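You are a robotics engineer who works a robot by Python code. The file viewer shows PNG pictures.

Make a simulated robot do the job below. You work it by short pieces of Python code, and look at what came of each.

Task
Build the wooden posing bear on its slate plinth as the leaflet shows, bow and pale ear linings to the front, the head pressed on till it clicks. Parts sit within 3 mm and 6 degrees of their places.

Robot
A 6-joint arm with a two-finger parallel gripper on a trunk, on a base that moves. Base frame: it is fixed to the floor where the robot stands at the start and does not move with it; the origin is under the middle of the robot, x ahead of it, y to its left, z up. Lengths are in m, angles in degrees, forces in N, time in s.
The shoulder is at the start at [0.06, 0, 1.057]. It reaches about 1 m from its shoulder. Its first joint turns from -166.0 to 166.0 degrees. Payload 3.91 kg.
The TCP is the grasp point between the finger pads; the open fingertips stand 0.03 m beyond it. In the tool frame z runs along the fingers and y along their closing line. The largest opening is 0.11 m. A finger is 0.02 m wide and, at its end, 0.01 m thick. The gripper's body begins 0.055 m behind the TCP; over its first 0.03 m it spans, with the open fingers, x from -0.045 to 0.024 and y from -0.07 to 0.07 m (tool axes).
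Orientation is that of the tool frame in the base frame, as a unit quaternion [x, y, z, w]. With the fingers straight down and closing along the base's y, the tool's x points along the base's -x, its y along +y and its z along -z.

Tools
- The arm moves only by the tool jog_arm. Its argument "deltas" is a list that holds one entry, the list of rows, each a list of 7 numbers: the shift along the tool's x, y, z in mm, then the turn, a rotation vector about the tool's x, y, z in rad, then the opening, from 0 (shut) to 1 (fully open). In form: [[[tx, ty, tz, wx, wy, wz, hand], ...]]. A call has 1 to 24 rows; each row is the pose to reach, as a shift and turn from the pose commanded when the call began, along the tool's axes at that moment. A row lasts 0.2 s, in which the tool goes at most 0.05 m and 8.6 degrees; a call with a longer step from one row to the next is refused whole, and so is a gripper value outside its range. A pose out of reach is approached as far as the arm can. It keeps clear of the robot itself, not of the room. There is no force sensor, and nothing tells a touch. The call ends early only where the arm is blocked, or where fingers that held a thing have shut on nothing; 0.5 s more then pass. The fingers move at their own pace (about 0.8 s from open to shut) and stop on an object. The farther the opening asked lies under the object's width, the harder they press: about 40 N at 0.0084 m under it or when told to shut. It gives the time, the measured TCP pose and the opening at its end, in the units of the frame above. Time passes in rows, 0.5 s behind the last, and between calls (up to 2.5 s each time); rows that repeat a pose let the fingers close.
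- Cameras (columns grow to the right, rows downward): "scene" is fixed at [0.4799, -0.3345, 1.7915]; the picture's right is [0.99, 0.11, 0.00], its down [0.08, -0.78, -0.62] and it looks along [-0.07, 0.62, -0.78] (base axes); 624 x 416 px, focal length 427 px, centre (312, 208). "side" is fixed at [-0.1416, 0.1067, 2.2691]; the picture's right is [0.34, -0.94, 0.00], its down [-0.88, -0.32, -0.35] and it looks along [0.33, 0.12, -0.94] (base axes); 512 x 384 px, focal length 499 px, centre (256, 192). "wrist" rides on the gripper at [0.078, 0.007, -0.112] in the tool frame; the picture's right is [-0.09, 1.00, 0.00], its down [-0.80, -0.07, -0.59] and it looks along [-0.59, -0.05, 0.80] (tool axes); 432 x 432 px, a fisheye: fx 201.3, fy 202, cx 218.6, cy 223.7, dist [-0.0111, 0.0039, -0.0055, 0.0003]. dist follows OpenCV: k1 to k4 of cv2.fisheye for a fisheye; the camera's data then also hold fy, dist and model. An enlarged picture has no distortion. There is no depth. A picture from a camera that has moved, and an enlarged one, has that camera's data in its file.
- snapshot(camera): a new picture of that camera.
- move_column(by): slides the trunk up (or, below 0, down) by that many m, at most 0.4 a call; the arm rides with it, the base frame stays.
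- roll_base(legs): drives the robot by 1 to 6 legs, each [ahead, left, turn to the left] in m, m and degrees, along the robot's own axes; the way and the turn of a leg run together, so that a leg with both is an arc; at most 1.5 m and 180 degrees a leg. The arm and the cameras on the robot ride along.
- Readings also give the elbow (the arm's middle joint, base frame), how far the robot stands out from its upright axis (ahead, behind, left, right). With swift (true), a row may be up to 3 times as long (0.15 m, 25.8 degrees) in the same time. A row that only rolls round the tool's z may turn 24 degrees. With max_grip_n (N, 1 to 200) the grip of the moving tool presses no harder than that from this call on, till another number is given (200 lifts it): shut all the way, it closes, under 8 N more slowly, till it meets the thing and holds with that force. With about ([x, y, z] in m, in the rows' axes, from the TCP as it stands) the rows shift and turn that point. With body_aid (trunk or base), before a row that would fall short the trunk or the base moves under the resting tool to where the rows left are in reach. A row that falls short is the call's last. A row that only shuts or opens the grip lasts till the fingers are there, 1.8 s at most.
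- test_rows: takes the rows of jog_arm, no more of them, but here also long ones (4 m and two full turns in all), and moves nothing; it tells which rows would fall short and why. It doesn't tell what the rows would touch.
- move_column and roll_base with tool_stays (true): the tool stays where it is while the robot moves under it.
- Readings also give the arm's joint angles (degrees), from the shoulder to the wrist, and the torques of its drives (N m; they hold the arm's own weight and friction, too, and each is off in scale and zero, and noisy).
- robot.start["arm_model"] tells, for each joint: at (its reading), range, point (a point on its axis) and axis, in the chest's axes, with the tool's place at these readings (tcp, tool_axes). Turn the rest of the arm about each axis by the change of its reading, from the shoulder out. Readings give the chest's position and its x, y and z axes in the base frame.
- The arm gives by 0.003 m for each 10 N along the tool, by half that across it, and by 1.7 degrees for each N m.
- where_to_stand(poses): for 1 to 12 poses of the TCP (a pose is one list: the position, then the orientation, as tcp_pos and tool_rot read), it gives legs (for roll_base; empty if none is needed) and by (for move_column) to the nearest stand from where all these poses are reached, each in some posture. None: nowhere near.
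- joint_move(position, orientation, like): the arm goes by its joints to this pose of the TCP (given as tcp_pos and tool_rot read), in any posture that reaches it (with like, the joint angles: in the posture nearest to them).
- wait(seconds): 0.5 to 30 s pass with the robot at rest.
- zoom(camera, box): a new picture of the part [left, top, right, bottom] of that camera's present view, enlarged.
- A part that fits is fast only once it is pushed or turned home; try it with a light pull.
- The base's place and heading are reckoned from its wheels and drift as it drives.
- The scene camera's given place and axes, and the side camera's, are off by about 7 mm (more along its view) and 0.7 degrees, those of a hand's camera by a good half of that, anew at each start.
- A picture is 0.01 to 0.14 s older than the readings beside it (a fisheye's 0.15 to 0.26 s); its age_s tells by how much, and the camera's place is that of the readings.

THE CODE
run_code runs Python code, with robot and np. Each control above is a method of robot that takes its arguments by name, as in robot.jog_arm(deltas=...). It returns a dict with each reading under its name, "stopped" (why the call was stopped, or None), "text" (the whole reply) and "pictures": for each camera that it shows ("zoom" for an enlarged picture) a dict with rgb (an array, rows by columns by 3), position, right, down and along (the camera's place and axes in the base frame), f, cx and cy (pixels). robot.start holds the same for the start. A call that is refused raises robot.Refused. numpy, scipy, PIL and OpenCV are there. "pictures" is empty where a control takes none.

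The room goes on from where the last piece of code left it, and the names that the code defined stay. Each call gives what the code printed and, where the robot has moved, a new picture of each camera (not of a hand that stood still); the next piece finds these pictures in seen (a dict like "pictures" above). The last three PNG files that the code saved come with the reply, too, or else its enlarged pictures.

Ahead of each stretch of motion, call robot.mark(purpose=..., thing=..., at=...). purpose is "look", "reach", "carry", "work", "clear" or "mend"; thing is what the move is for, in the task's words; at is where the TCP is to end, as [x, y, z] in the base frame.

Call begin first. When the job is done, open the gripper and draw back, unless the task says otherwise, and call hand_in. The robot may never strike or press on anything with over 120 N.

Request:
begin()

```text
The code runs in /workdir/runs/start0.
clock: 0.0
tcp_pos: [0.45, -0.221, 1.1144]
tool_rot: [0.0, 1.0, 0.0, 0.0]
width: 0.1101
joint angles: [21.2, 22.0, 0.0, 85.4, 0.0, 72.6, -21.2]
joint torques: [-1.04, -10.23, -0.37, -11.71, -0.7, 0.11, -0.03]
elbow: [0.1679, -0.0384, 1.4752]
trunk travel left (down, up): [-0.472, 0.068]
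robot x, y, heading: [0.0012, -0.0022, 0.1]
stands out: [0.523, 0.28, 0.28, 0.291]
chest position: [0.0016, -0.0001, 1.0571]
chest axes: [[1.0, 0.0, -0.0007], [0.0, 1.0, 0.0005], [0.0007, -0.0005, 1.0]]
at 0 s; pictures: scene, wrist, side
```

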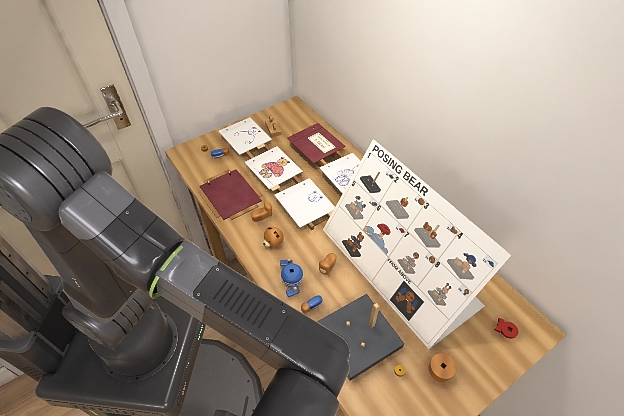

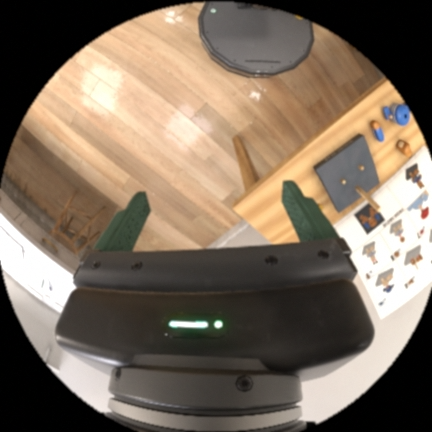

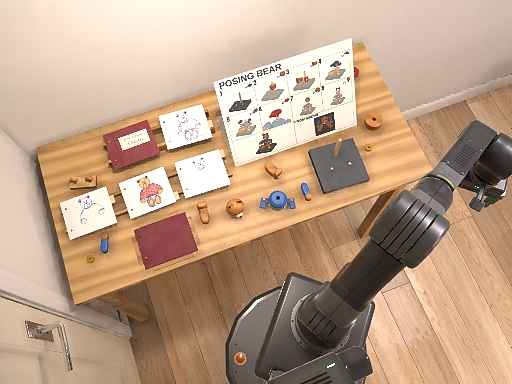

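```python
print(robot.start.keys())
print(robot.start['arm_model'])
import PIL.Image as I
def zs(cam,box,name=None):
    r=robot.zoom(camera=cam,box=box)
    p=r['pictures']['zoom']
    print({k:v for k,v in p.items() if k!='rgb'},p['rgb'].shape)
    if name: I.fromarray(p['rgb']).save(name)
    return p
a=zs('scene',[320,135,520,350],'a.png')
b=zs('side',[205,30,365,170],'b.png')
```

```text
dict_keys(['stopped', 'text', 'clock', 'tcp_pos', 'tool_rot', 'width', 'joint angles', 'joint torques', 'elbow', 'trunk travel left (down, up)', 'robot x, y, heading', 'stands out', 'chest position', 'chest axes', 'pictures', 'arm_model'])
{'at': [21.18, 21.98, 0.0, 85.39, -0.01, 72.64, -21.18], 'range': [[-164.0, 164.0], [-84.0, 118.0], [0.0, 0.0], [2.0, 152.0], [-164.0, 164.0], [-115.0, 115.0], [-172.0, 172.0]], 'point': [[0.0594, 0.0005, -0.1798], [0.0593, 0.0006, 0.0002], [0.1042, -0.0168, 0.1198], [0.1658, -0.0406, 0.4177], [0.2545, -0.075, 0.3357], [0.4489, -0.2201, 0.2629], [0.4489, -0.2202, 0.1929]], 'axis': [[0.0007, -0.0005, -1.0], [0.3613, 0.9325, -0.0003], [0.0, 0.0, 0.0], [0.3613, 0.9325, -0.0003], [0.8902, -0.345, -0.2976], [0.3613, 0.9325, -0.0003], [0.0006, -0.0006, -1.0]], 'slides': [False, False, False, False, False, False, False], 'tcp': [0.449, -0.2203, 0.0579], 'tool_axes': [[-1.0, 0.0, -0.0006], [0.0, 1.0, -0.0006], [0.0006, -0.0006, -1.0]]}
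{'position': array([ 0.4799, -0.3345,  1.7915]), 'right': array([0.9944, 0.1053, 0.    ]), 'down': array([ 0.0822, -0.7769, -0.6242]), 'along': array([-0.0657,  0.6207, -0.7813]), 'f': 826.3, 'cx': 103.0, 'cy': 141.2, 'age_s': 0.042} (416, 624, 3)
{'position': array([-0.1416,  0.1067,  2.2691]), 'right': array([ 0.3384, -0.941 ,  0.    ]), 'down': array([-0.88  , -0.3165, -0.3541]), 'along': array([ 0.3332,  0.1198, -0.9352]), 'f': 1369.0, 'cx': 176.5, 'cy': 444.3, 'age_s': 0.035} (384, 512, 3)
at 0 s; pictures: a.png, b.png
```

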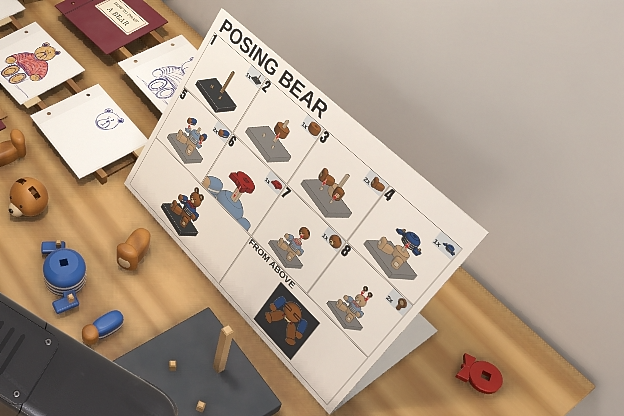

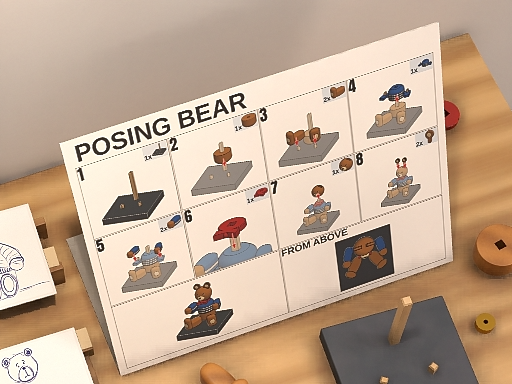

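```python
import cv2
def zq(cam,box):
    return robot.zoom(camera=cam,box=[int(b) for b in box])['pictures']['zoom']
def zc(cam,cx,cy,w=None):
    W,H={'side':(512,384),'scene':(624,416),'wrist':(432,432)}[cam]
    w=w or W/6
    h=w*H/W
    l=min(max(cx-w/2,0),W-w);t=min(max(cy-h/2,0),H-h)
    return robot.zoom(camera=cam,box=[l,t,l+w,t+h])['pictures']['zoom']
def sv(p,name,s=2):
    a=p['rgb'] if isinstance(p,dict) else p
    I.fromarray(cv2.resize(a,None,fx=s,fy=s,interpolation=cv2.INTER_CUBIC)).save(name)
def mont(ps,name,nc=2,s=1.5):
    ims=[p['rgb'] if isinstance(p,dict) else p for p in ps]
    while len(ims)%nc: ims.append(np.zeros_like(ims[0]))
    sv(np.vstack([np.hstack(ims[i:i+nc]) for i in range(0,len(ims),nc)]),name,s)
mont([zc('side',x,y,48) for x,y in [(241,98),(272,88),(304,78),(337,68)]],'a.png')
mont([zc('side',x,y,48) for x,y in [(246,126),(276,115),(307,105),(338,95)]],'b.png')
mont([zc('side',x,y,48) for x,y in [(266,143),(325,123)]]+[],'c.png')
```

```text
at 0 s; pictures: a.png, b.png, c.png
```

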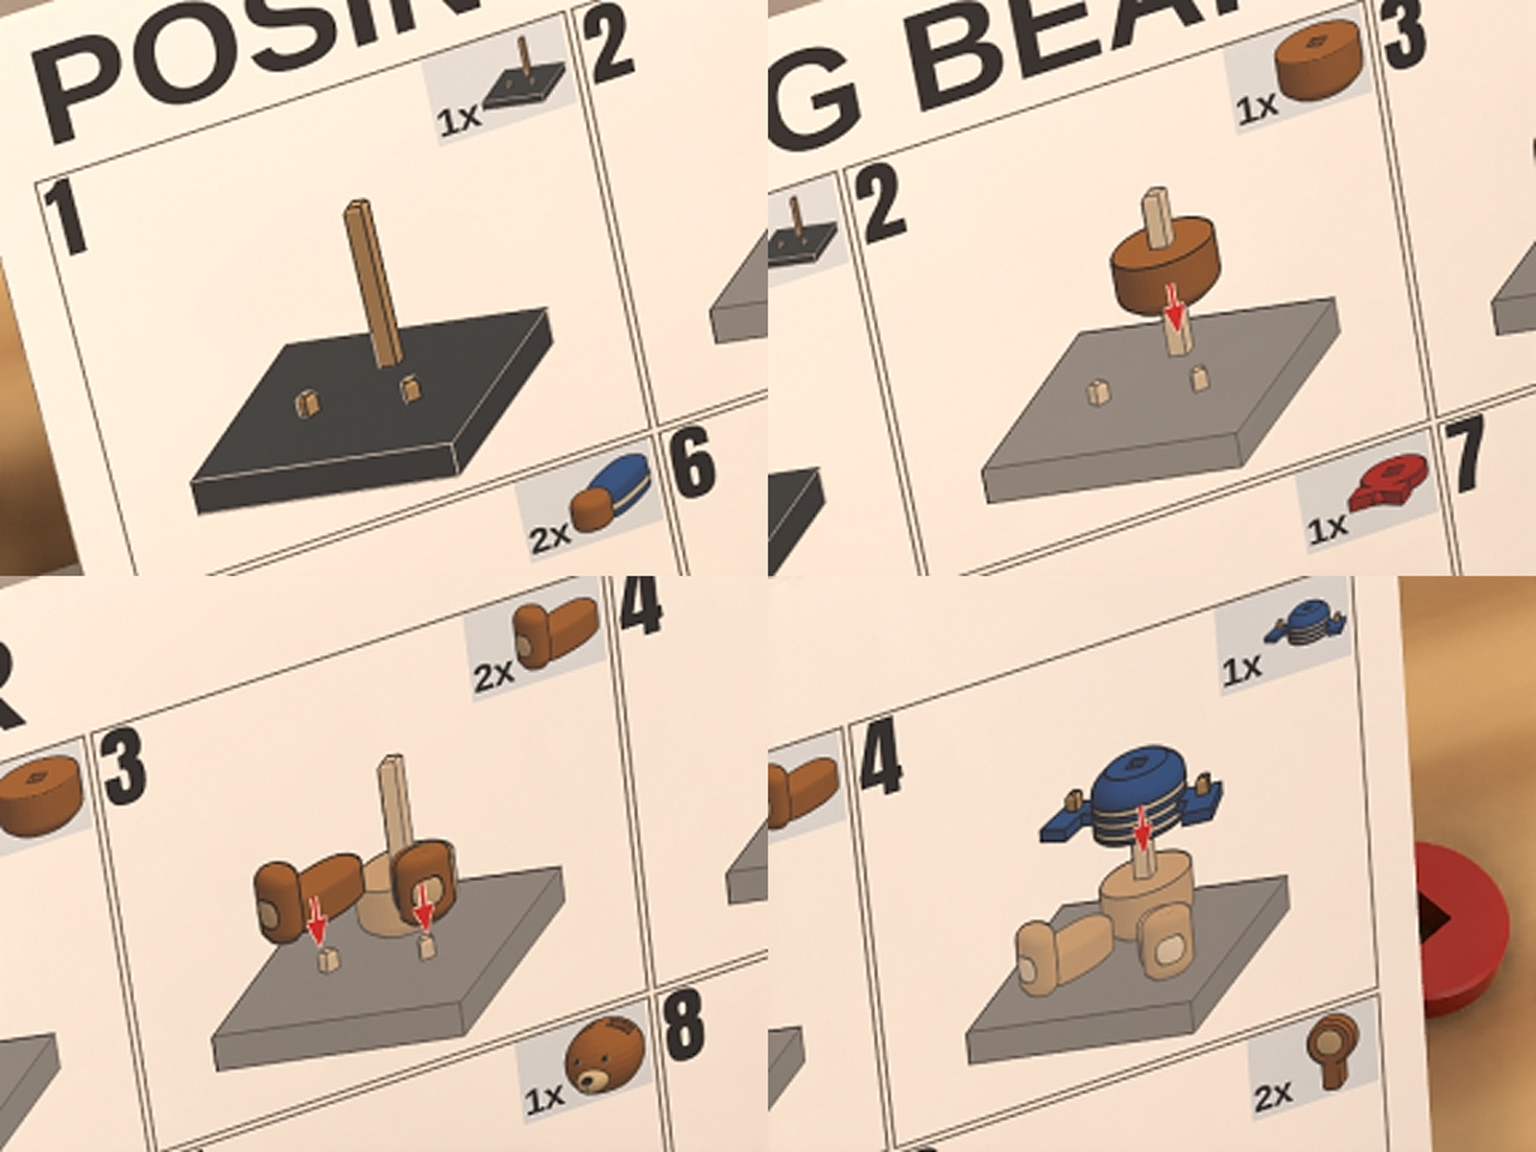

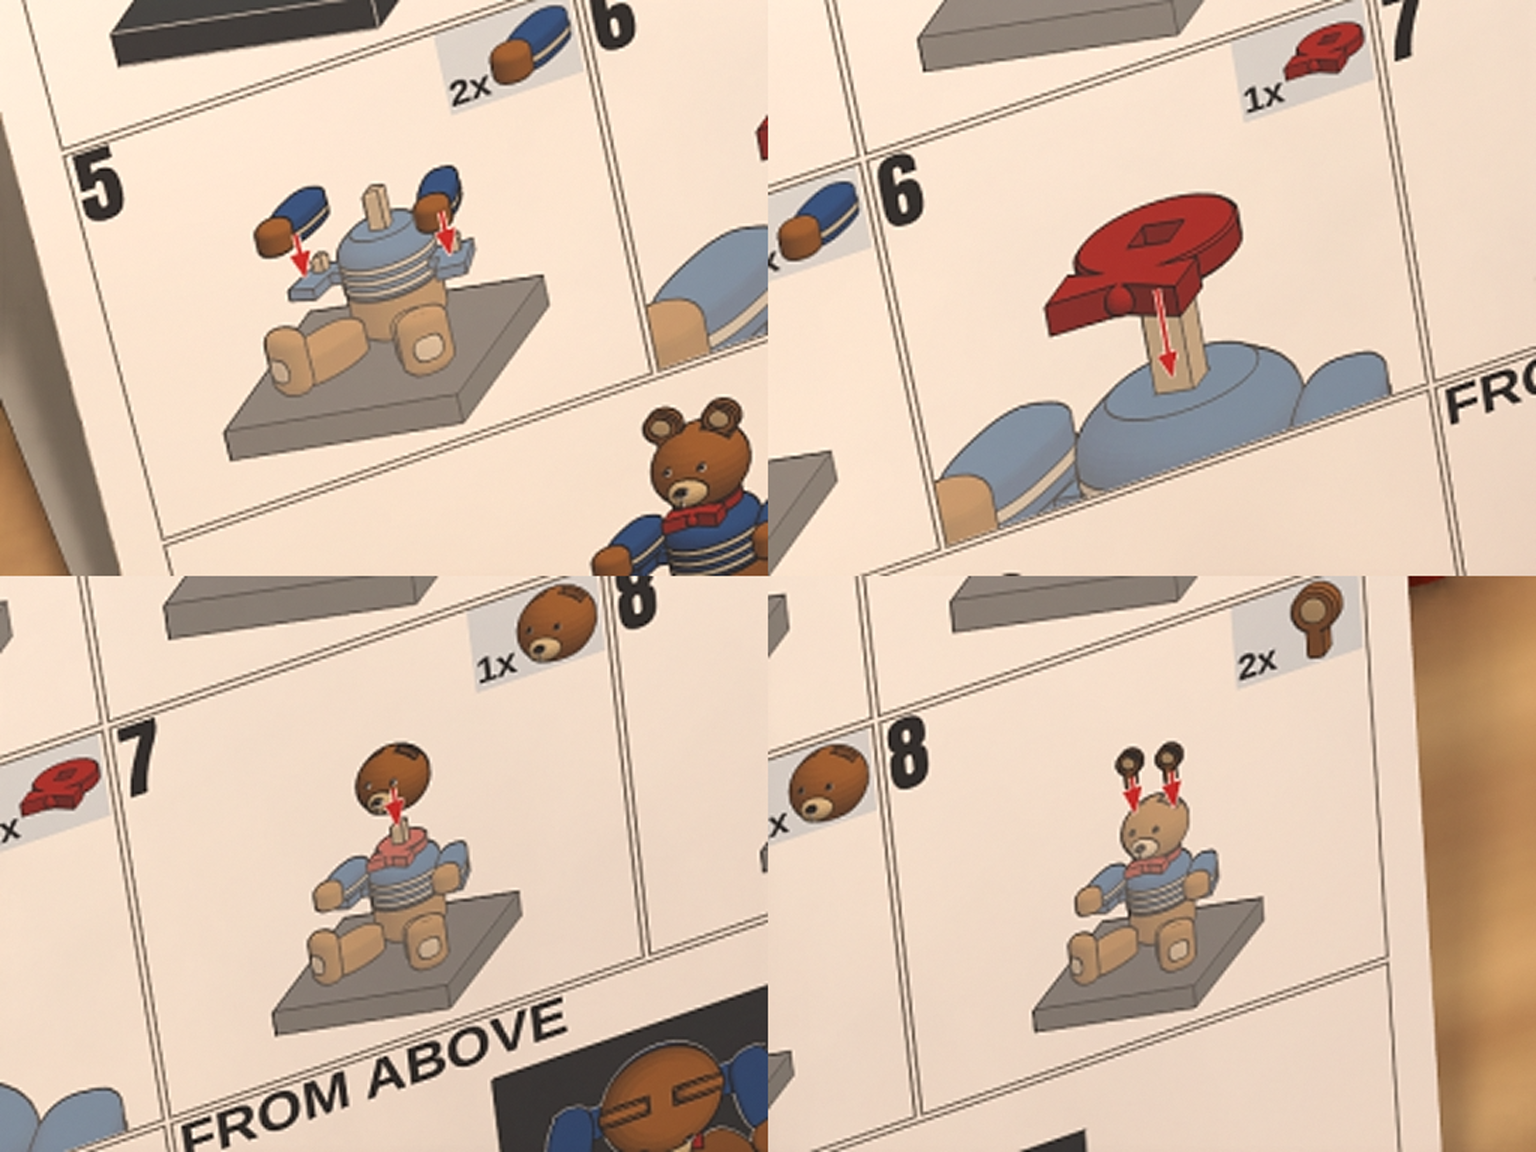

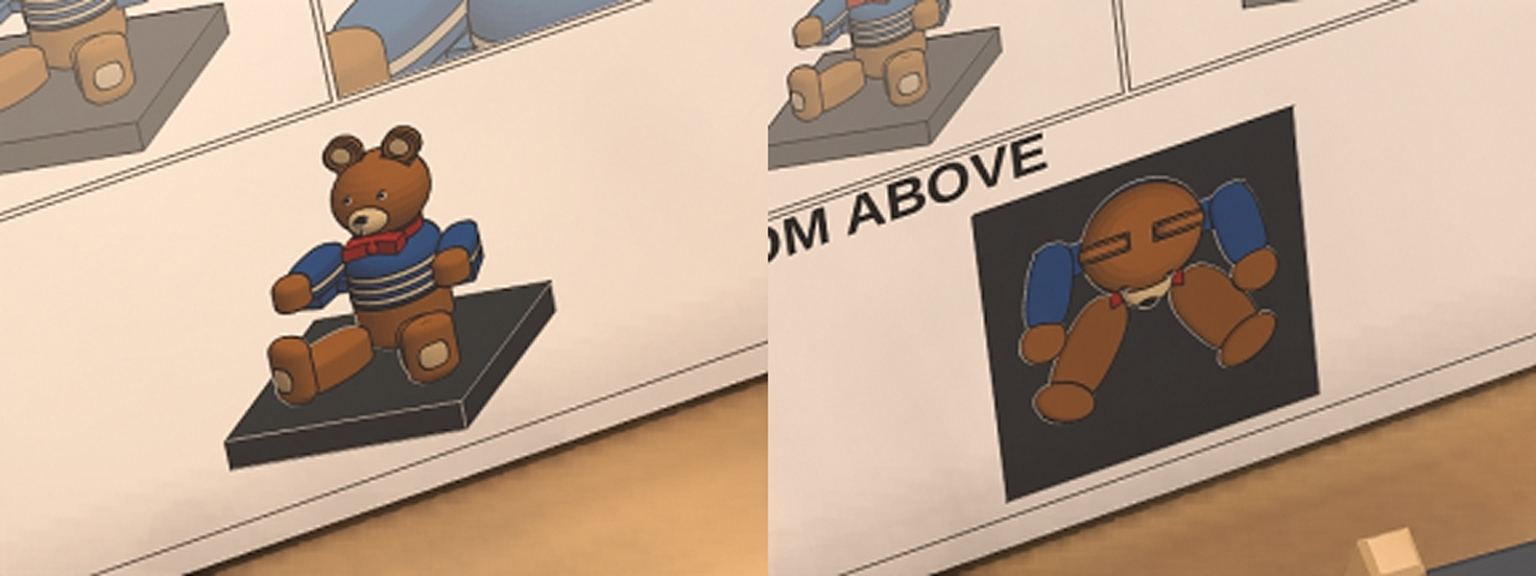

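```python
mont([zc('side',x,y,85) for x,y in [(350,155),(280,190),(220,205),(95,190)]],'a.png')
mont([zc('scene',x,y,104) for x,y in [(370,335),(305,285),(270,225),(245,140)]],'b.png',s=1.3)
mont([zc('scene',x,y,104) for x,y in [(425,365),(505,325),(275,125),(215,150)]],'c.png',s=1.3)
```

```text
at 0 s; pictures: a.png, b.png, c.png
```

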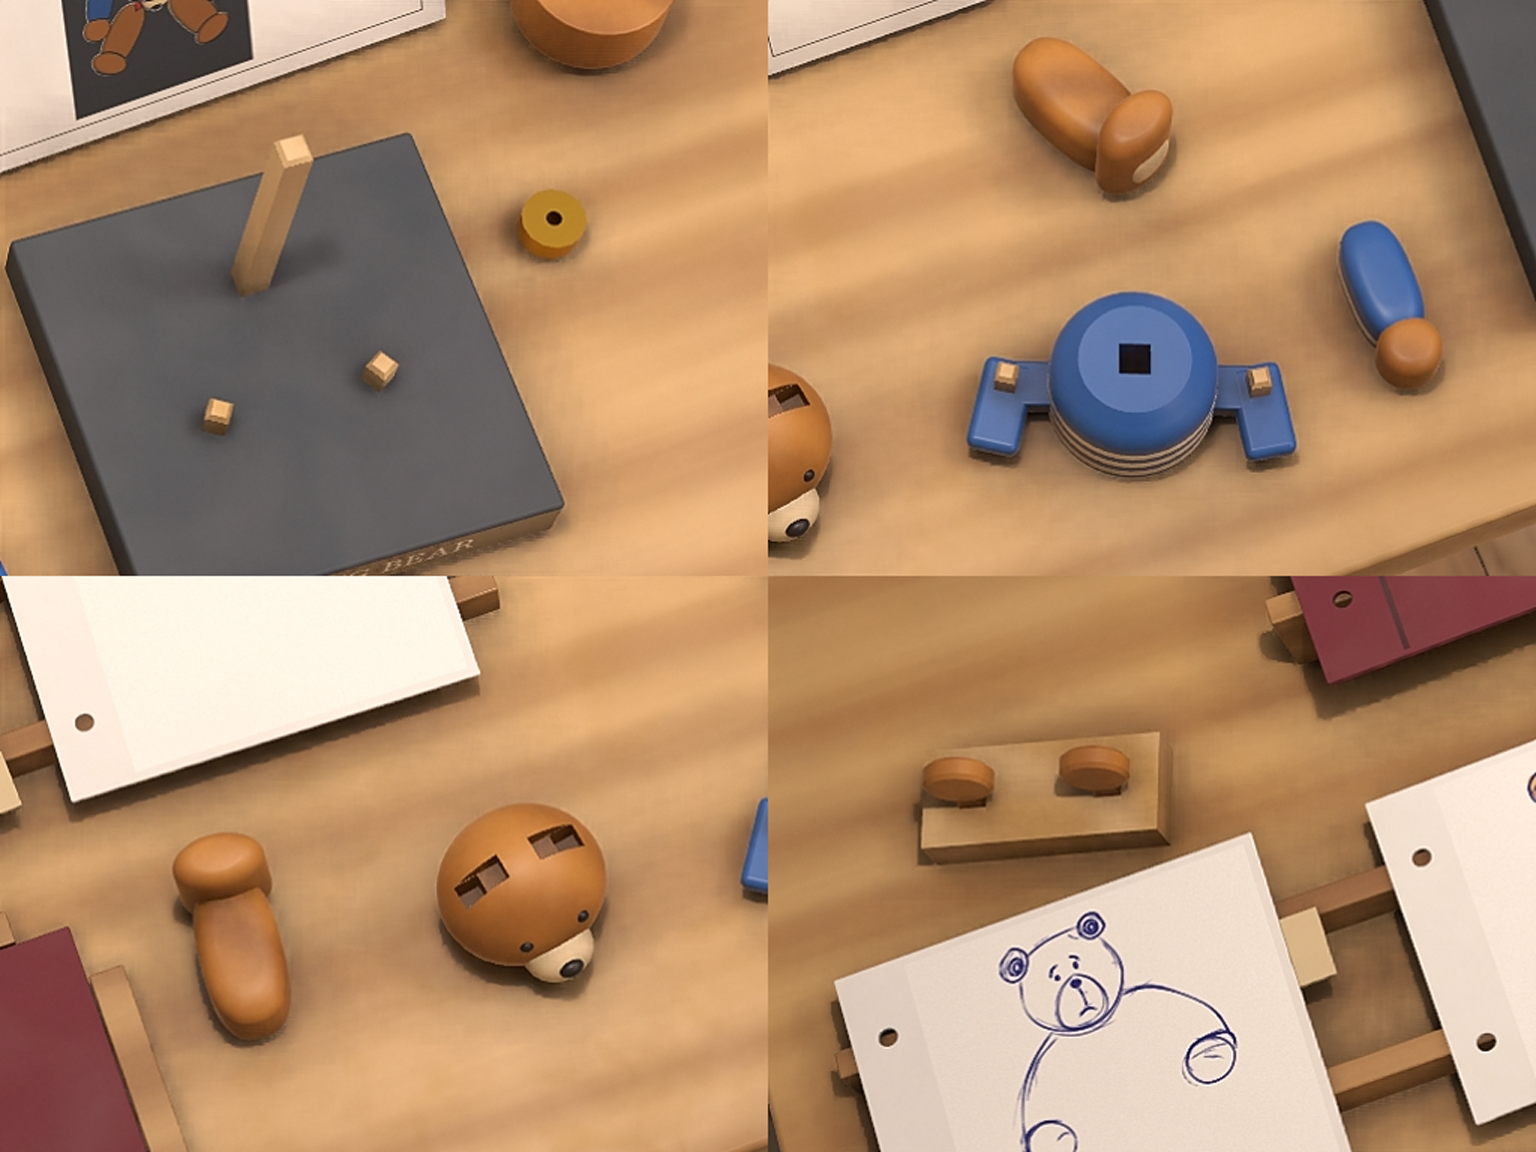

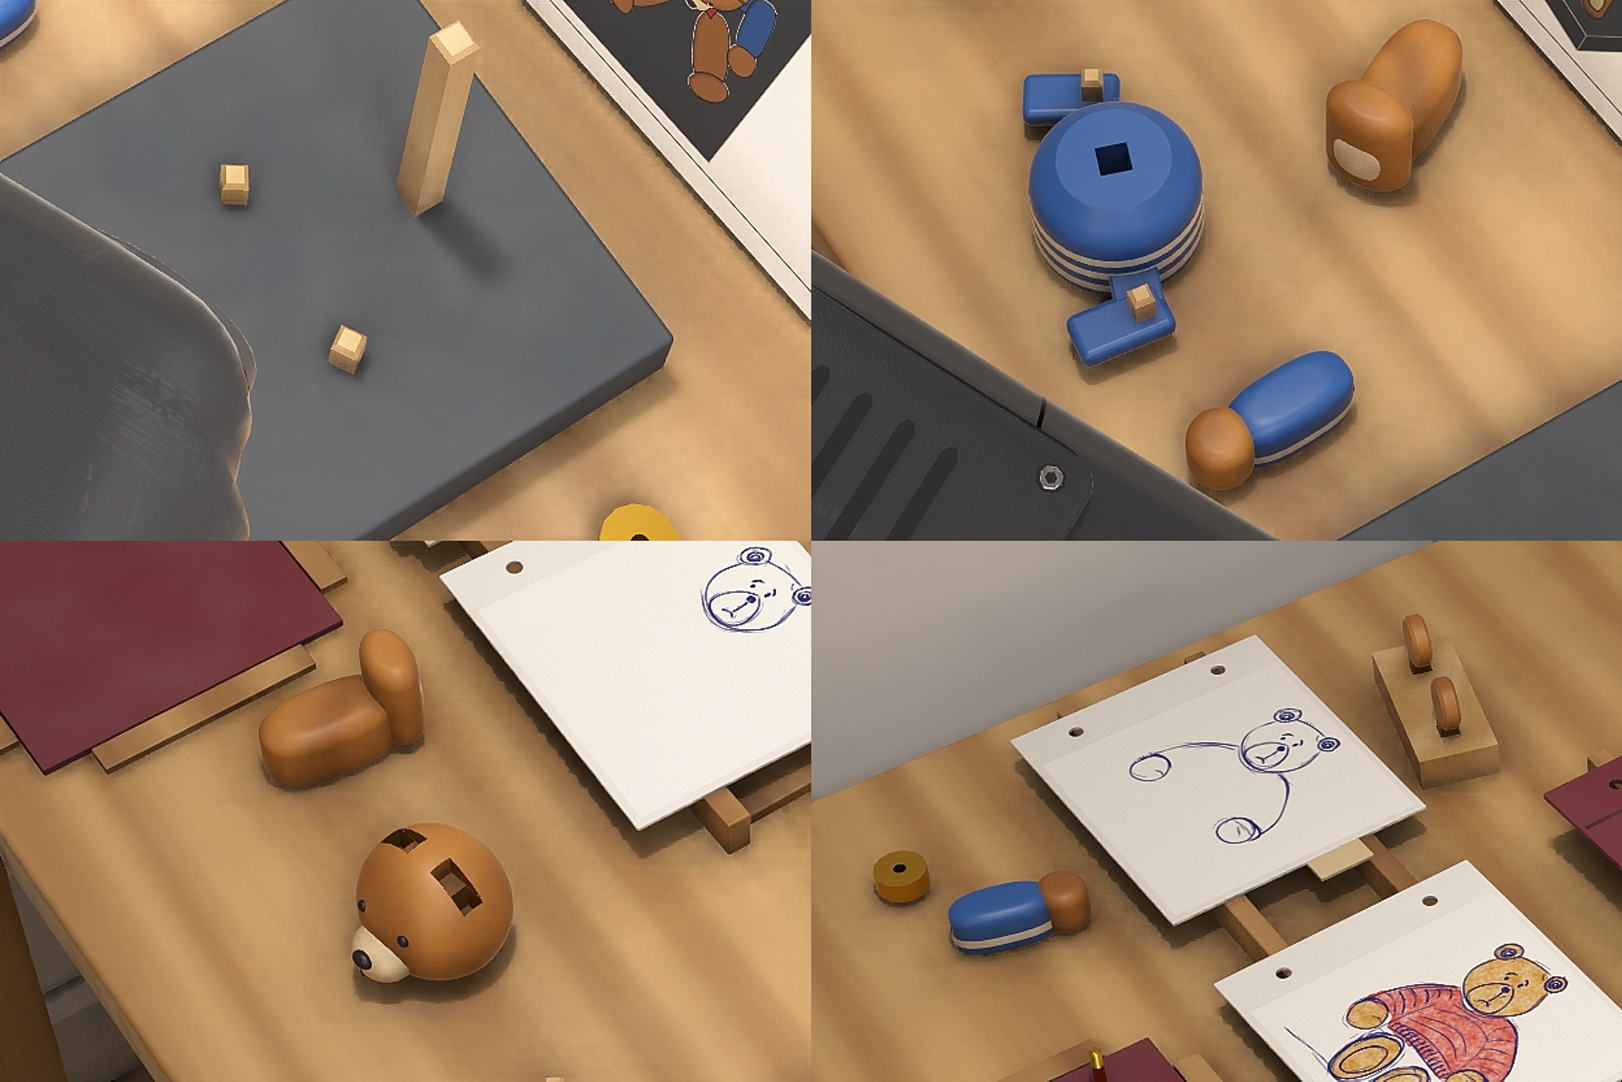

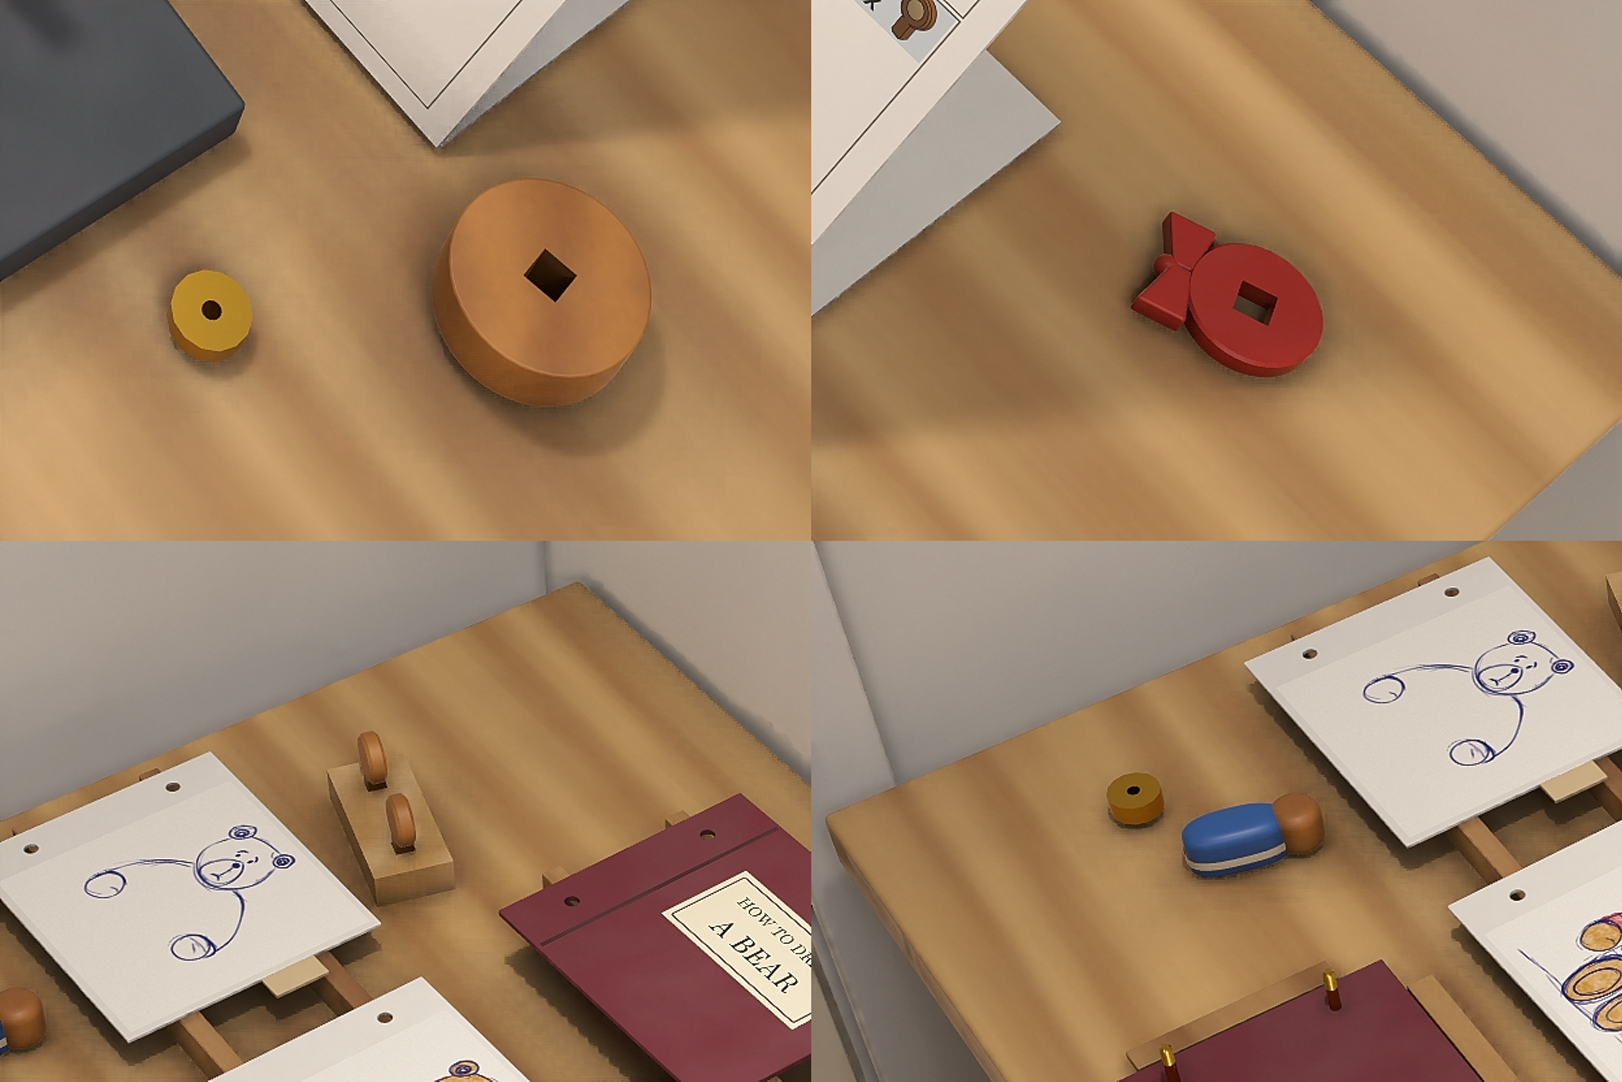

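```python
from scipy.spatial.transform import Rotation as Rot
from scipy.optimize import least_squares
import time
SZ={'side':(512,384),'scene':(624,416),'wrist':(432,432)}
def mosaic(cam):
    W,H=SZ[cam]; big=np.zeros((H*6,W*6,3),np.uint8); info=[]
    for j in range(6):
        for i in range(6):
            p=robot.zoom(camera=cam,box=[i*W/6,j*H/6,(i+1)*W/6,(j+1)*H/6])['pictures']['zoom']
            big[j*H:(j+1)*H,i*W:(i+1)*W]=p['rgb']; info.append((p['f'],p['cx']+i*W,p['cy']+j*H))
    return big,np.array(info)
t=time.time()
M0={}
for c in ['scene','side']:
    big,info=mosaic(c); M0[c]=big; print(info.min(0),info.max(0),time.time()-t)
for c,p in robot.start['pictures'].items(): print(c,{k:v for k,v in p.items() if k!='rgb'})
```

```text
[2559.8 1870.2 1247.4] [2562.2 1873.8 1248.6] 16.24055767059326
[2992.4 1535.4 1151.1] [2994.7 1536.6 1152.9] 28.54847502708435
scene {'position': array([ 0.4799, -0.3345,  1.7915]), 'right': array([0.9944, 0.1053, 0.    ]), 'down': array([ 0.0822, -0.7769, -0.6242]), 'along': array([-0.0657,  0.6207, -0.7813]), 'f': 427.0, 'cx': 312.0, 'cy': 208.0, 'age_s': 0.042}
wrist {'position': array([ 0.3723, -0.2157,  1.225 ]), 'right': array([ 8.620e-02,  9.963e-01, -5.000e-04]), 'down': array([ 0.8006, -0.0689,  0.5952]), 'along': array([ 0.593 , -0.0517, -0.8036]), 'f': 201.3, 'cx': 218.6, 'cy': 223.7, 'fy': 202.0, 'dist': array([-0.0111,  0.0039, -0.0055,  0.0003]), 'model': 'fisheye', 'age_s': 0.185}
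side {'position': array([-0.1416,  0.1067,  2.2691]), 'right': array([ 0.3384, -0.941 ,  0.    ]), 'down': array([-0.88  , -0.3165, -0.3541]), 'along': array([ 0.3332,  0.1198, -0.9352]), 'f': 499.1, 'cx': 256.0, 'cy': 192.0, 'age_s': 0.035}
at 0 s; pictures: 095_zoom.png, 096_zoom.png, 097_zoom.png
```

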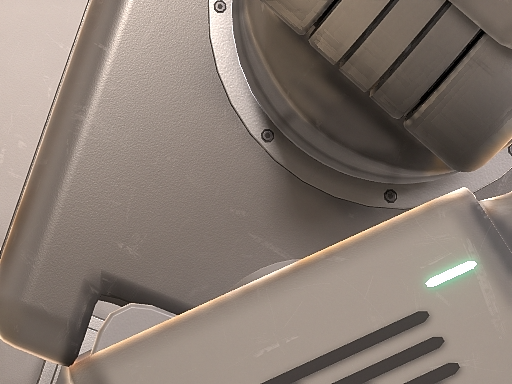

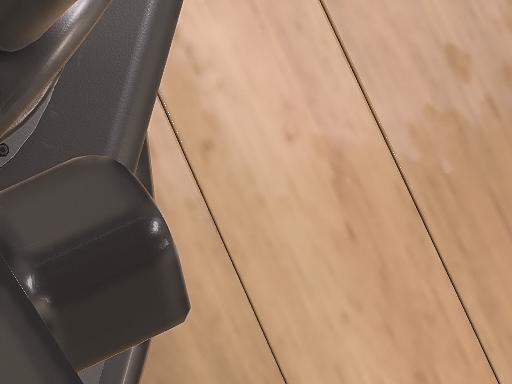

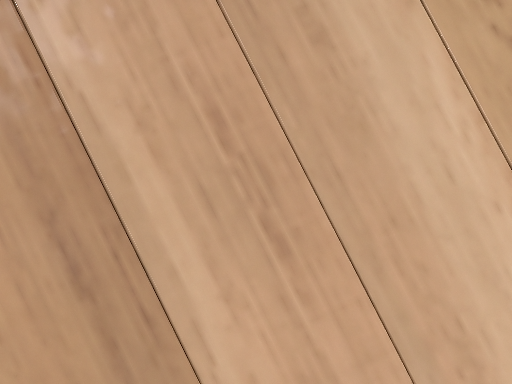

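```python
F0={'scene':427.0,'side':499.1}
TW={'scene':(105,70),'side':(84,63)}
def mosaic(cam,box=None):
    W,H=SZ[cam]; big=np.zeros((H*6,W*6,3),np.uint8)
    l,t,r,b=box or (0,0,W,H); tw,th=TW[cam]
    nx=max(1,int(np.ceil((r-l-2)/(tw-2)))); ny=max(1,int(np.ceil((b-t-2)/(th-2))))
    for j in range(ny):
        for i in range(nx):
            x=int(min(max(l+i*(tw-2),0),W-tw)); y=int(min(max(t+j*(th-2),0),H-th))
            p=robot.zoom(camera=cam,box=[x,y,x+tw,y+th])['pictures']['zoom']
            s=6*tw/W
            # edge coordinates: X=s*u+6x ; index coordinates
            A=np.array([[s,0,6*x+0.5*s-0.5],[0,s,6*y+0.5*s-0.5]])
            w=cv2.warpAffine(p['rgb'],A,(W*6,H*6),flags=cv2.INTER_CUBIC,borderMode=cv2.BORDER_REPLICATE)
            big[6*y+2:6*(y+th)-2,6*x+2:6*(x+tw)-2]=w[6*y+2:6*(y+th)-2,6*x+2:6*(x+tw)-2]
    return big
M0['scene']=mosaic('scene',(150,85,580,416)); M0['side']=mosaic('side',(30,35,512,310))
w=robot.zoom(camera='wrist',box=[305,120,400,215])['pictures']['zoom']
print({k:v for k,v in w.items() if k!='rgb'})
w2=robot.zoom(camera='wrist',box=[90,110,350,370])['pictures']['zoom']
print({k:v for k,v in w2.items() if k!='rgb'})
mont([w,w2],'a.png',s=1.8)
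def crop(img,cx,cy,hw,hh=None,s=4,step=None,marks=(),lines=()):
    hh=hh or hw; l=int(cx-hw); t=int(cy-hh); W=int(2*hw*s); H=int(2*hh*s)
    A=np.array([[s,0,-l*s+0.5*s-0.5],[0,s,-t*s+0.5*s-0.5]])
    o=cv2.warpAffine(img,A,(W,H),flags=cv2.INTER_CUBIC)
    step=step or (10 if s>=5 else 20 if s>=2.5 else 50 if s>=1 else 200)
    for x in range((l//step+1)*step,l+int(2*hw),step):
        X=int((x-l)*s); cv2.line(o,(X,0),(X,8),(0,255,0),1); cv2.putText(o,str(x),(X-16,20),0,0.4,(0,255,0),1,cv2.LINE_AA)
    for y in range((t//step+1)*step,t+int(2*hh),step):
        Y=int((y-t)*s); cv2.line(o,(0,Y),(8,Y),(0,255,0),1); cv2.putText(o,str(y),(10,Y+4),0,0.4,(0,255,0),1,cv2.LINE_AA)
    for m in marks:
        X=int(round(((m[0]-l)*s-0.5)*16));Y=int(round(((m[1]-t)*s-0.5)*16))
        if abs(X)<1e6 and abs(Y)<1e6: cv2.circle(o,(X,Y),32,(255,0,255),-1,cv2.LINE_AA,4)
    for L in lines:
        col=(0,255,255)
        if isinstance(L,tuple): L,col=L
        P=np.round(np.clip(((np.array(L)-[l,t])*s-0.5),-1e5,1e5)*16).astype(np.int32)
        cv2.polylines(o,[P],False,col,1,cv2.LINE_AA,4)
    return o
def save(a,name): I.fromarray(a).save(name)
save(crop(M0['scene'],2200,1500,1300,1000,s=0.6),'b.png')
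save(crop(M0['side'],1630,1030,1450,830,s=0.55),'c.png')
```

```text
{'position': array([ 0.3723, -0.2157,  1.225 ]), 'right': array([ 8.620e-02,  9.963e-01, -5.000e-04]), 'down': array([ 0.8006, -0.0689,  0.5952]), 'along': array([ 0.593 , -0.0517, -0.8036]), 'f': 406.1, 'cx': -186.5, 'cy': 401.3, 'age_s': 0.185}
{'position': array([ 0.3723, -0.2157,  1.225 ]), 'right': array([ 8.620e-02,  9.963e-01, -5.000e-04]), 'down': array([ 0.8006, -0.0689,  0.5952]), 'along': array([ 0.593 , -0.0517, -0.8036]), 'f': 216.9, 'cx': 212.2, 'cy': 177.8, 'age_s': 0.185}
at 0 s; pictures: a.png, b.png, c.png
```

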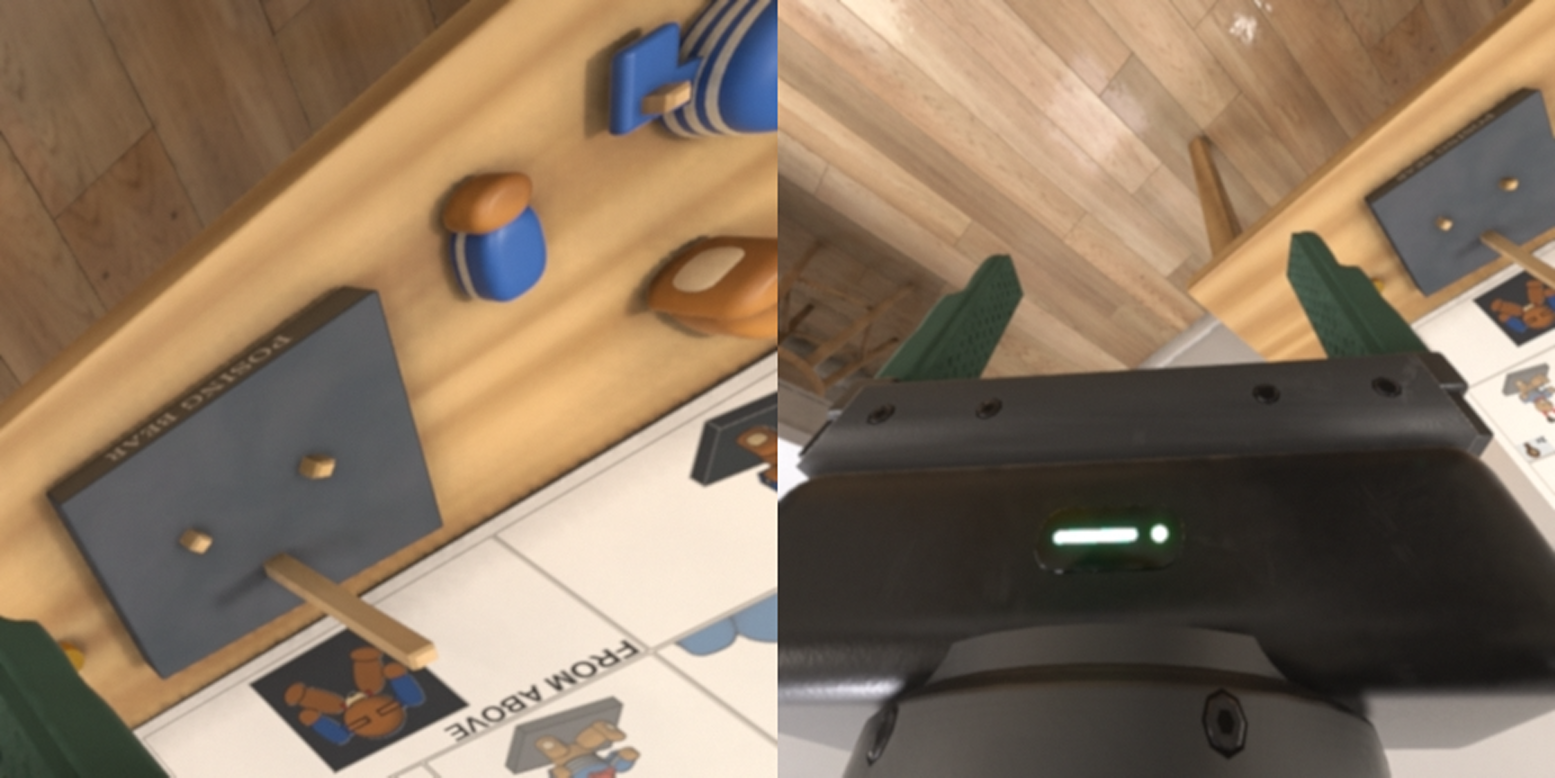

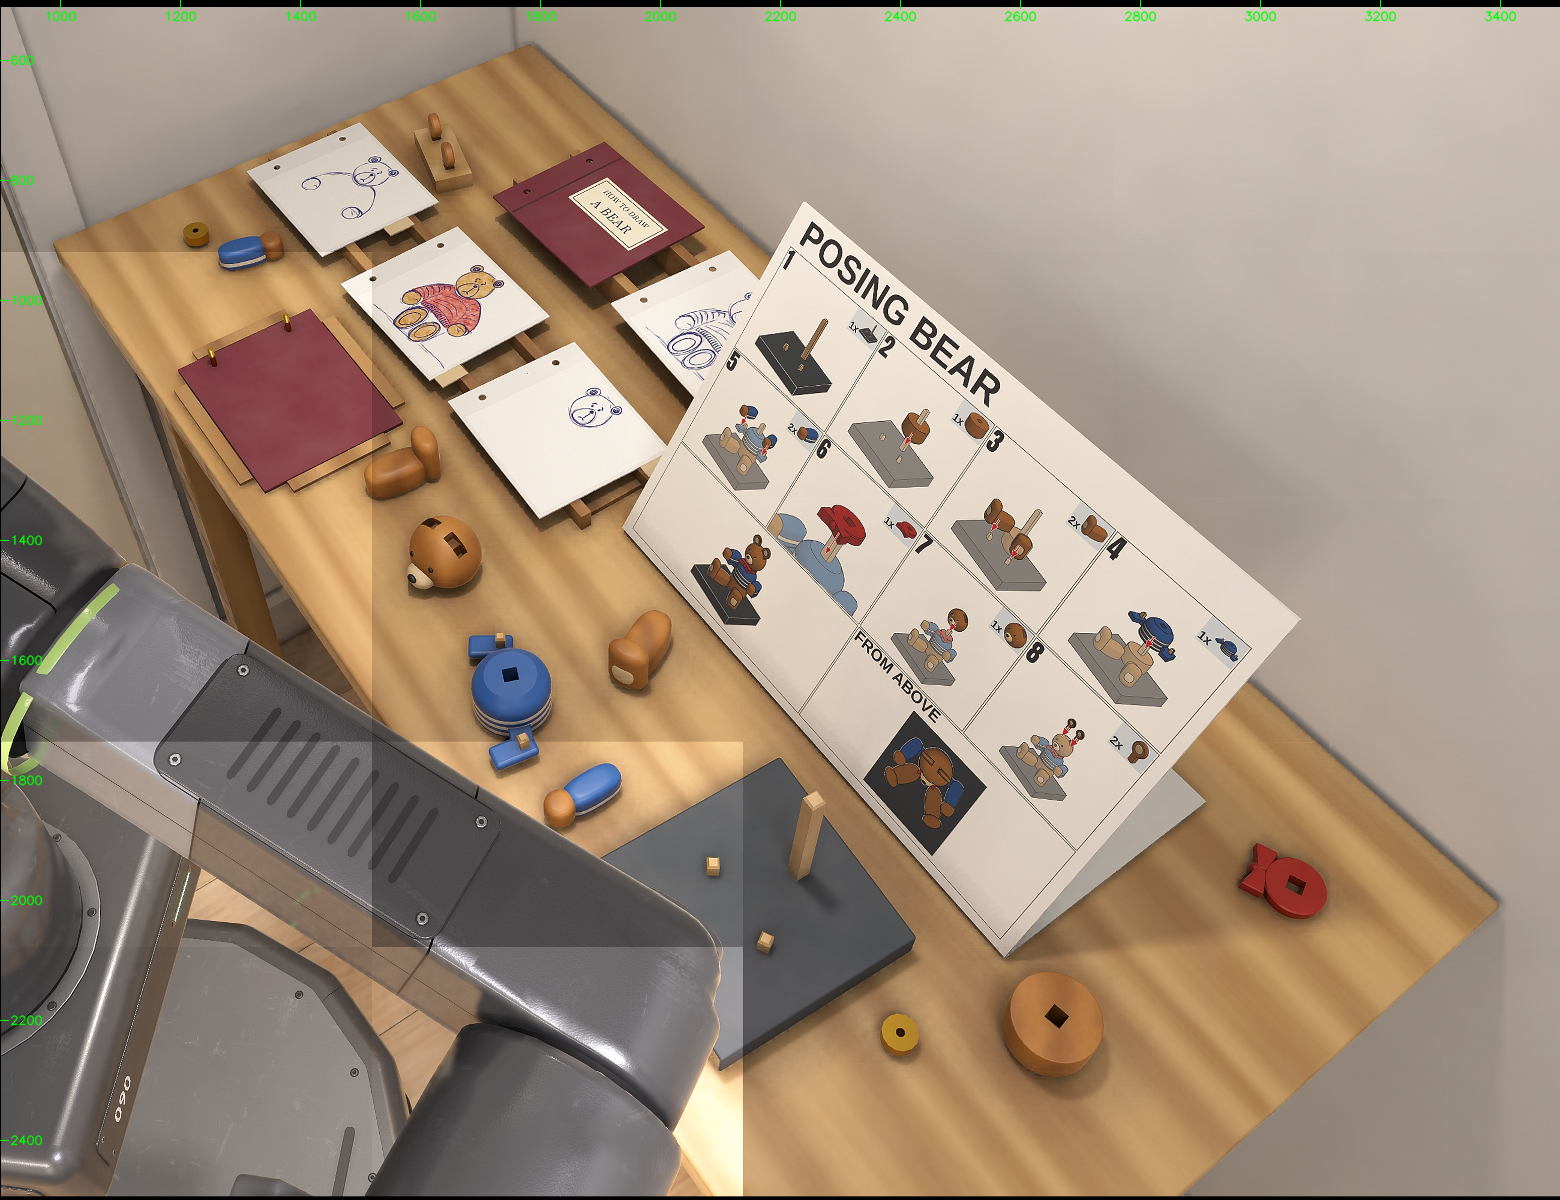

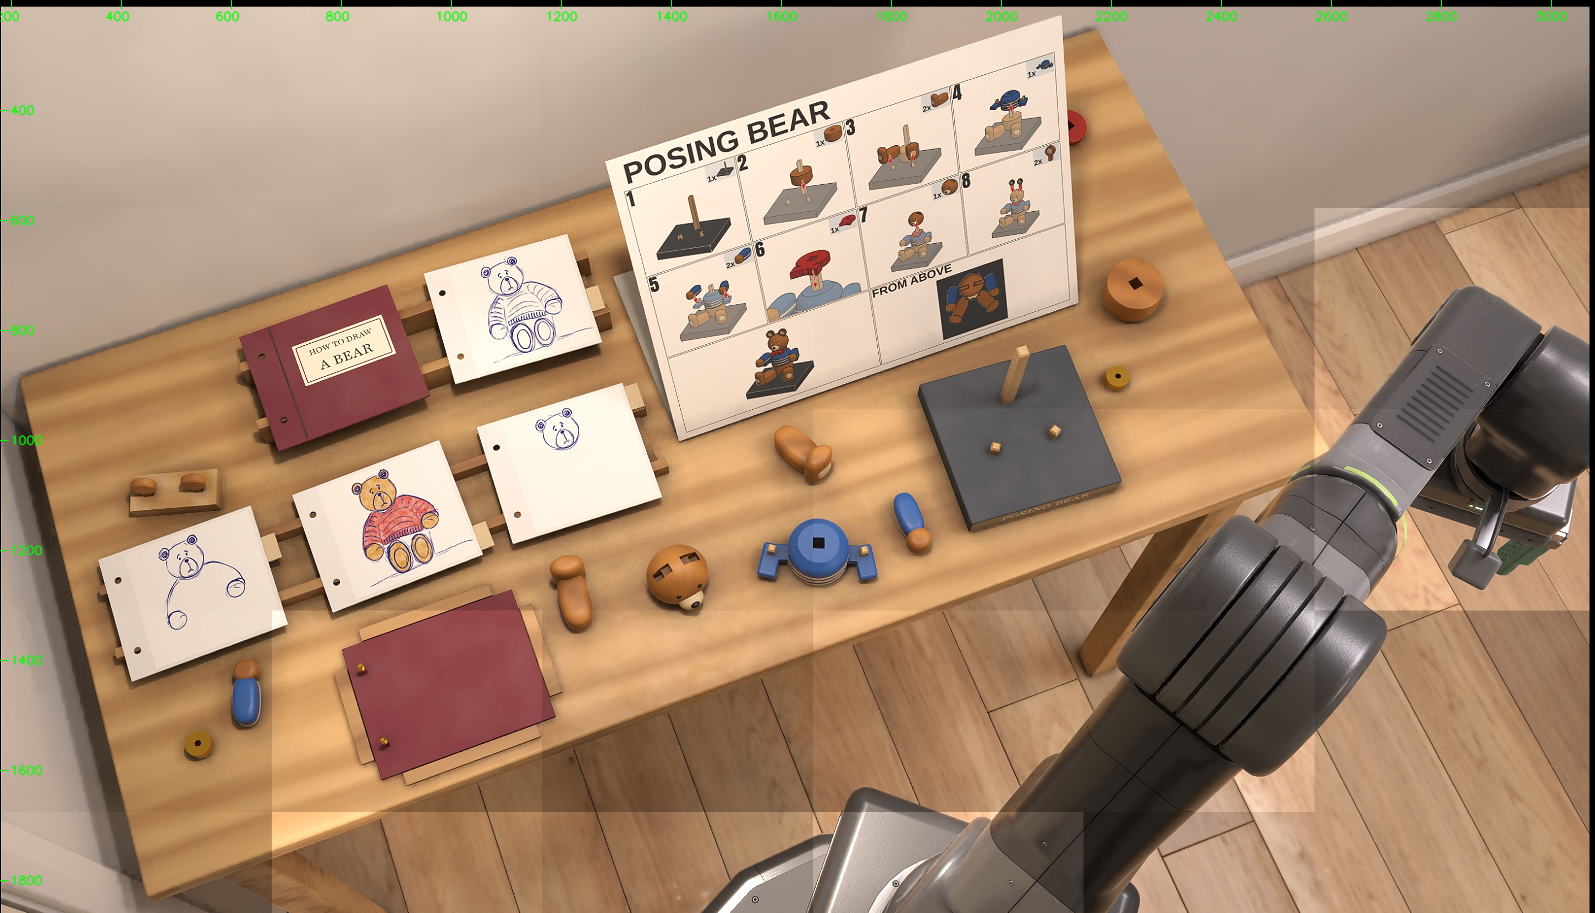

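```python
S=lambda x,y:np.array([900+x/0.6,500+y/0.6]); D=lambda x,y:np.array([180+x/0.55,200+y/0.55])
feat={'sp1':('b',S(900,1032),D(1118,376)),'sp2':('b',S(195,230),D(198,743)),
'A1':('b',S(277,167),D(137,650)),'A2':('b',S(342,139),D(118,580)),
'B1':('b',S(373,279),D(336,582)),'B2':('b',S(440,245),D(313,514)),
'C1':('b',S(482,397),D(517,515)),'C2':('b',S(556,362),D(496,447)),
'D1':('b',S(643,300),D(460,356)),'D2':('b',S(712,269),D(442,293)),
'bellyH':('B',S(1057,1016),D(1135,283)),'chestH':('B',S(510,675),D(818,543)),
'qTL':('c',S(918,710),D(937,280)),'qTR':('c',S(987,787),D(1003,259)),'qBR':('c',S(932,855),D(1008,318)),'qBL':('c',S(863,779),D(943,339)),
'lTL':('c',S(804,202),D(606,161)),'lTR':('c',S(1300,619),D(1061,15)),'lBL':('c',S(623,528),D(679,441)),'lBR':('c',S(1004,957),D(1078,304)),
'post':('n',S(814,799),D(1022,351)),'pegL':('n',S(713,863),D(995,447)),'pegR':('n',S(765,940),D(1055,430)),
'cpL':('n',S(500,636),D(771,548)),'cpR':('n',S(523,739),D(864,550))}
def blob(img,p,r,bright=False):
    p=np.array(p,float)
    for _ in range(3):
        x,y=int(p[0]),int(p[1]); g=img[y-r:y+r+1,x-r:x+r+1].astype(float).mean(2)
        if bright: g=-g
        bg=np.median(np.r_[g[0],g[-1],g[:,0],g[:,-1]]); fg=np.median(g[r-2:r+3,r-2:r+3])
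        w=np.clip(((bg-g)/(bg-fg)-0.25)/0.4,0,1)
        n,lab=cv2.connectedComponents((w>0).astype(np.uint8)); w=w*(lab==lab[r,r])
        yy,xx=np.mgrid[y-r:y+r+1,x-r:x+r+1]; p=np.array([(w*xx).sum(),(w*yy).sum()])/w.sum()+0.5
    return p
def corner(img,p,r=7):
    x,y=int(p[0])-40,int(p[1])-40; x=max(x,0);y=max(y,0)
    g=cv2.cvtColor(img[y:y+80,x:x+80],cv2.COLOR_RGB2GRAY).astype(np.float32)
    c=np.array([[[p[0]-x-.5,p[1]-y-.5]]],np.float32)
    return cv2.cornerSubPix(g,c,(r,r),(1,1),(3,50,0.001))[0,0]+[x+.5,y+.5]
px={}
ims=[]
for k,(ty,a,b) in feat.items():
    for cam,p in (('scene',a),('side',b)):
        q=blob(M0[cam],p,12) if ty=='b' else blob(M0[cam],p,24) if ty=='B' else corner(M0[cam],p) if ty=='c' else p
        px[k,cam]=q
        if ty!='n': ims.append(crop(M0[cam],q[0],q[1],24,s=4,marks=[q],step=1000))
mont(ims,'a.png',nc=8,s=1)
mont([crop(M0[c],*px[k,c],24,s=8,marks=[px[k,c]]) for k in ['post','pegL','pegR','cpL','cpR'] for c in ('scene','side')],'b.png',nc=4,s=1)
```

```text
at 0 s; pictures: a.png, b.png
```

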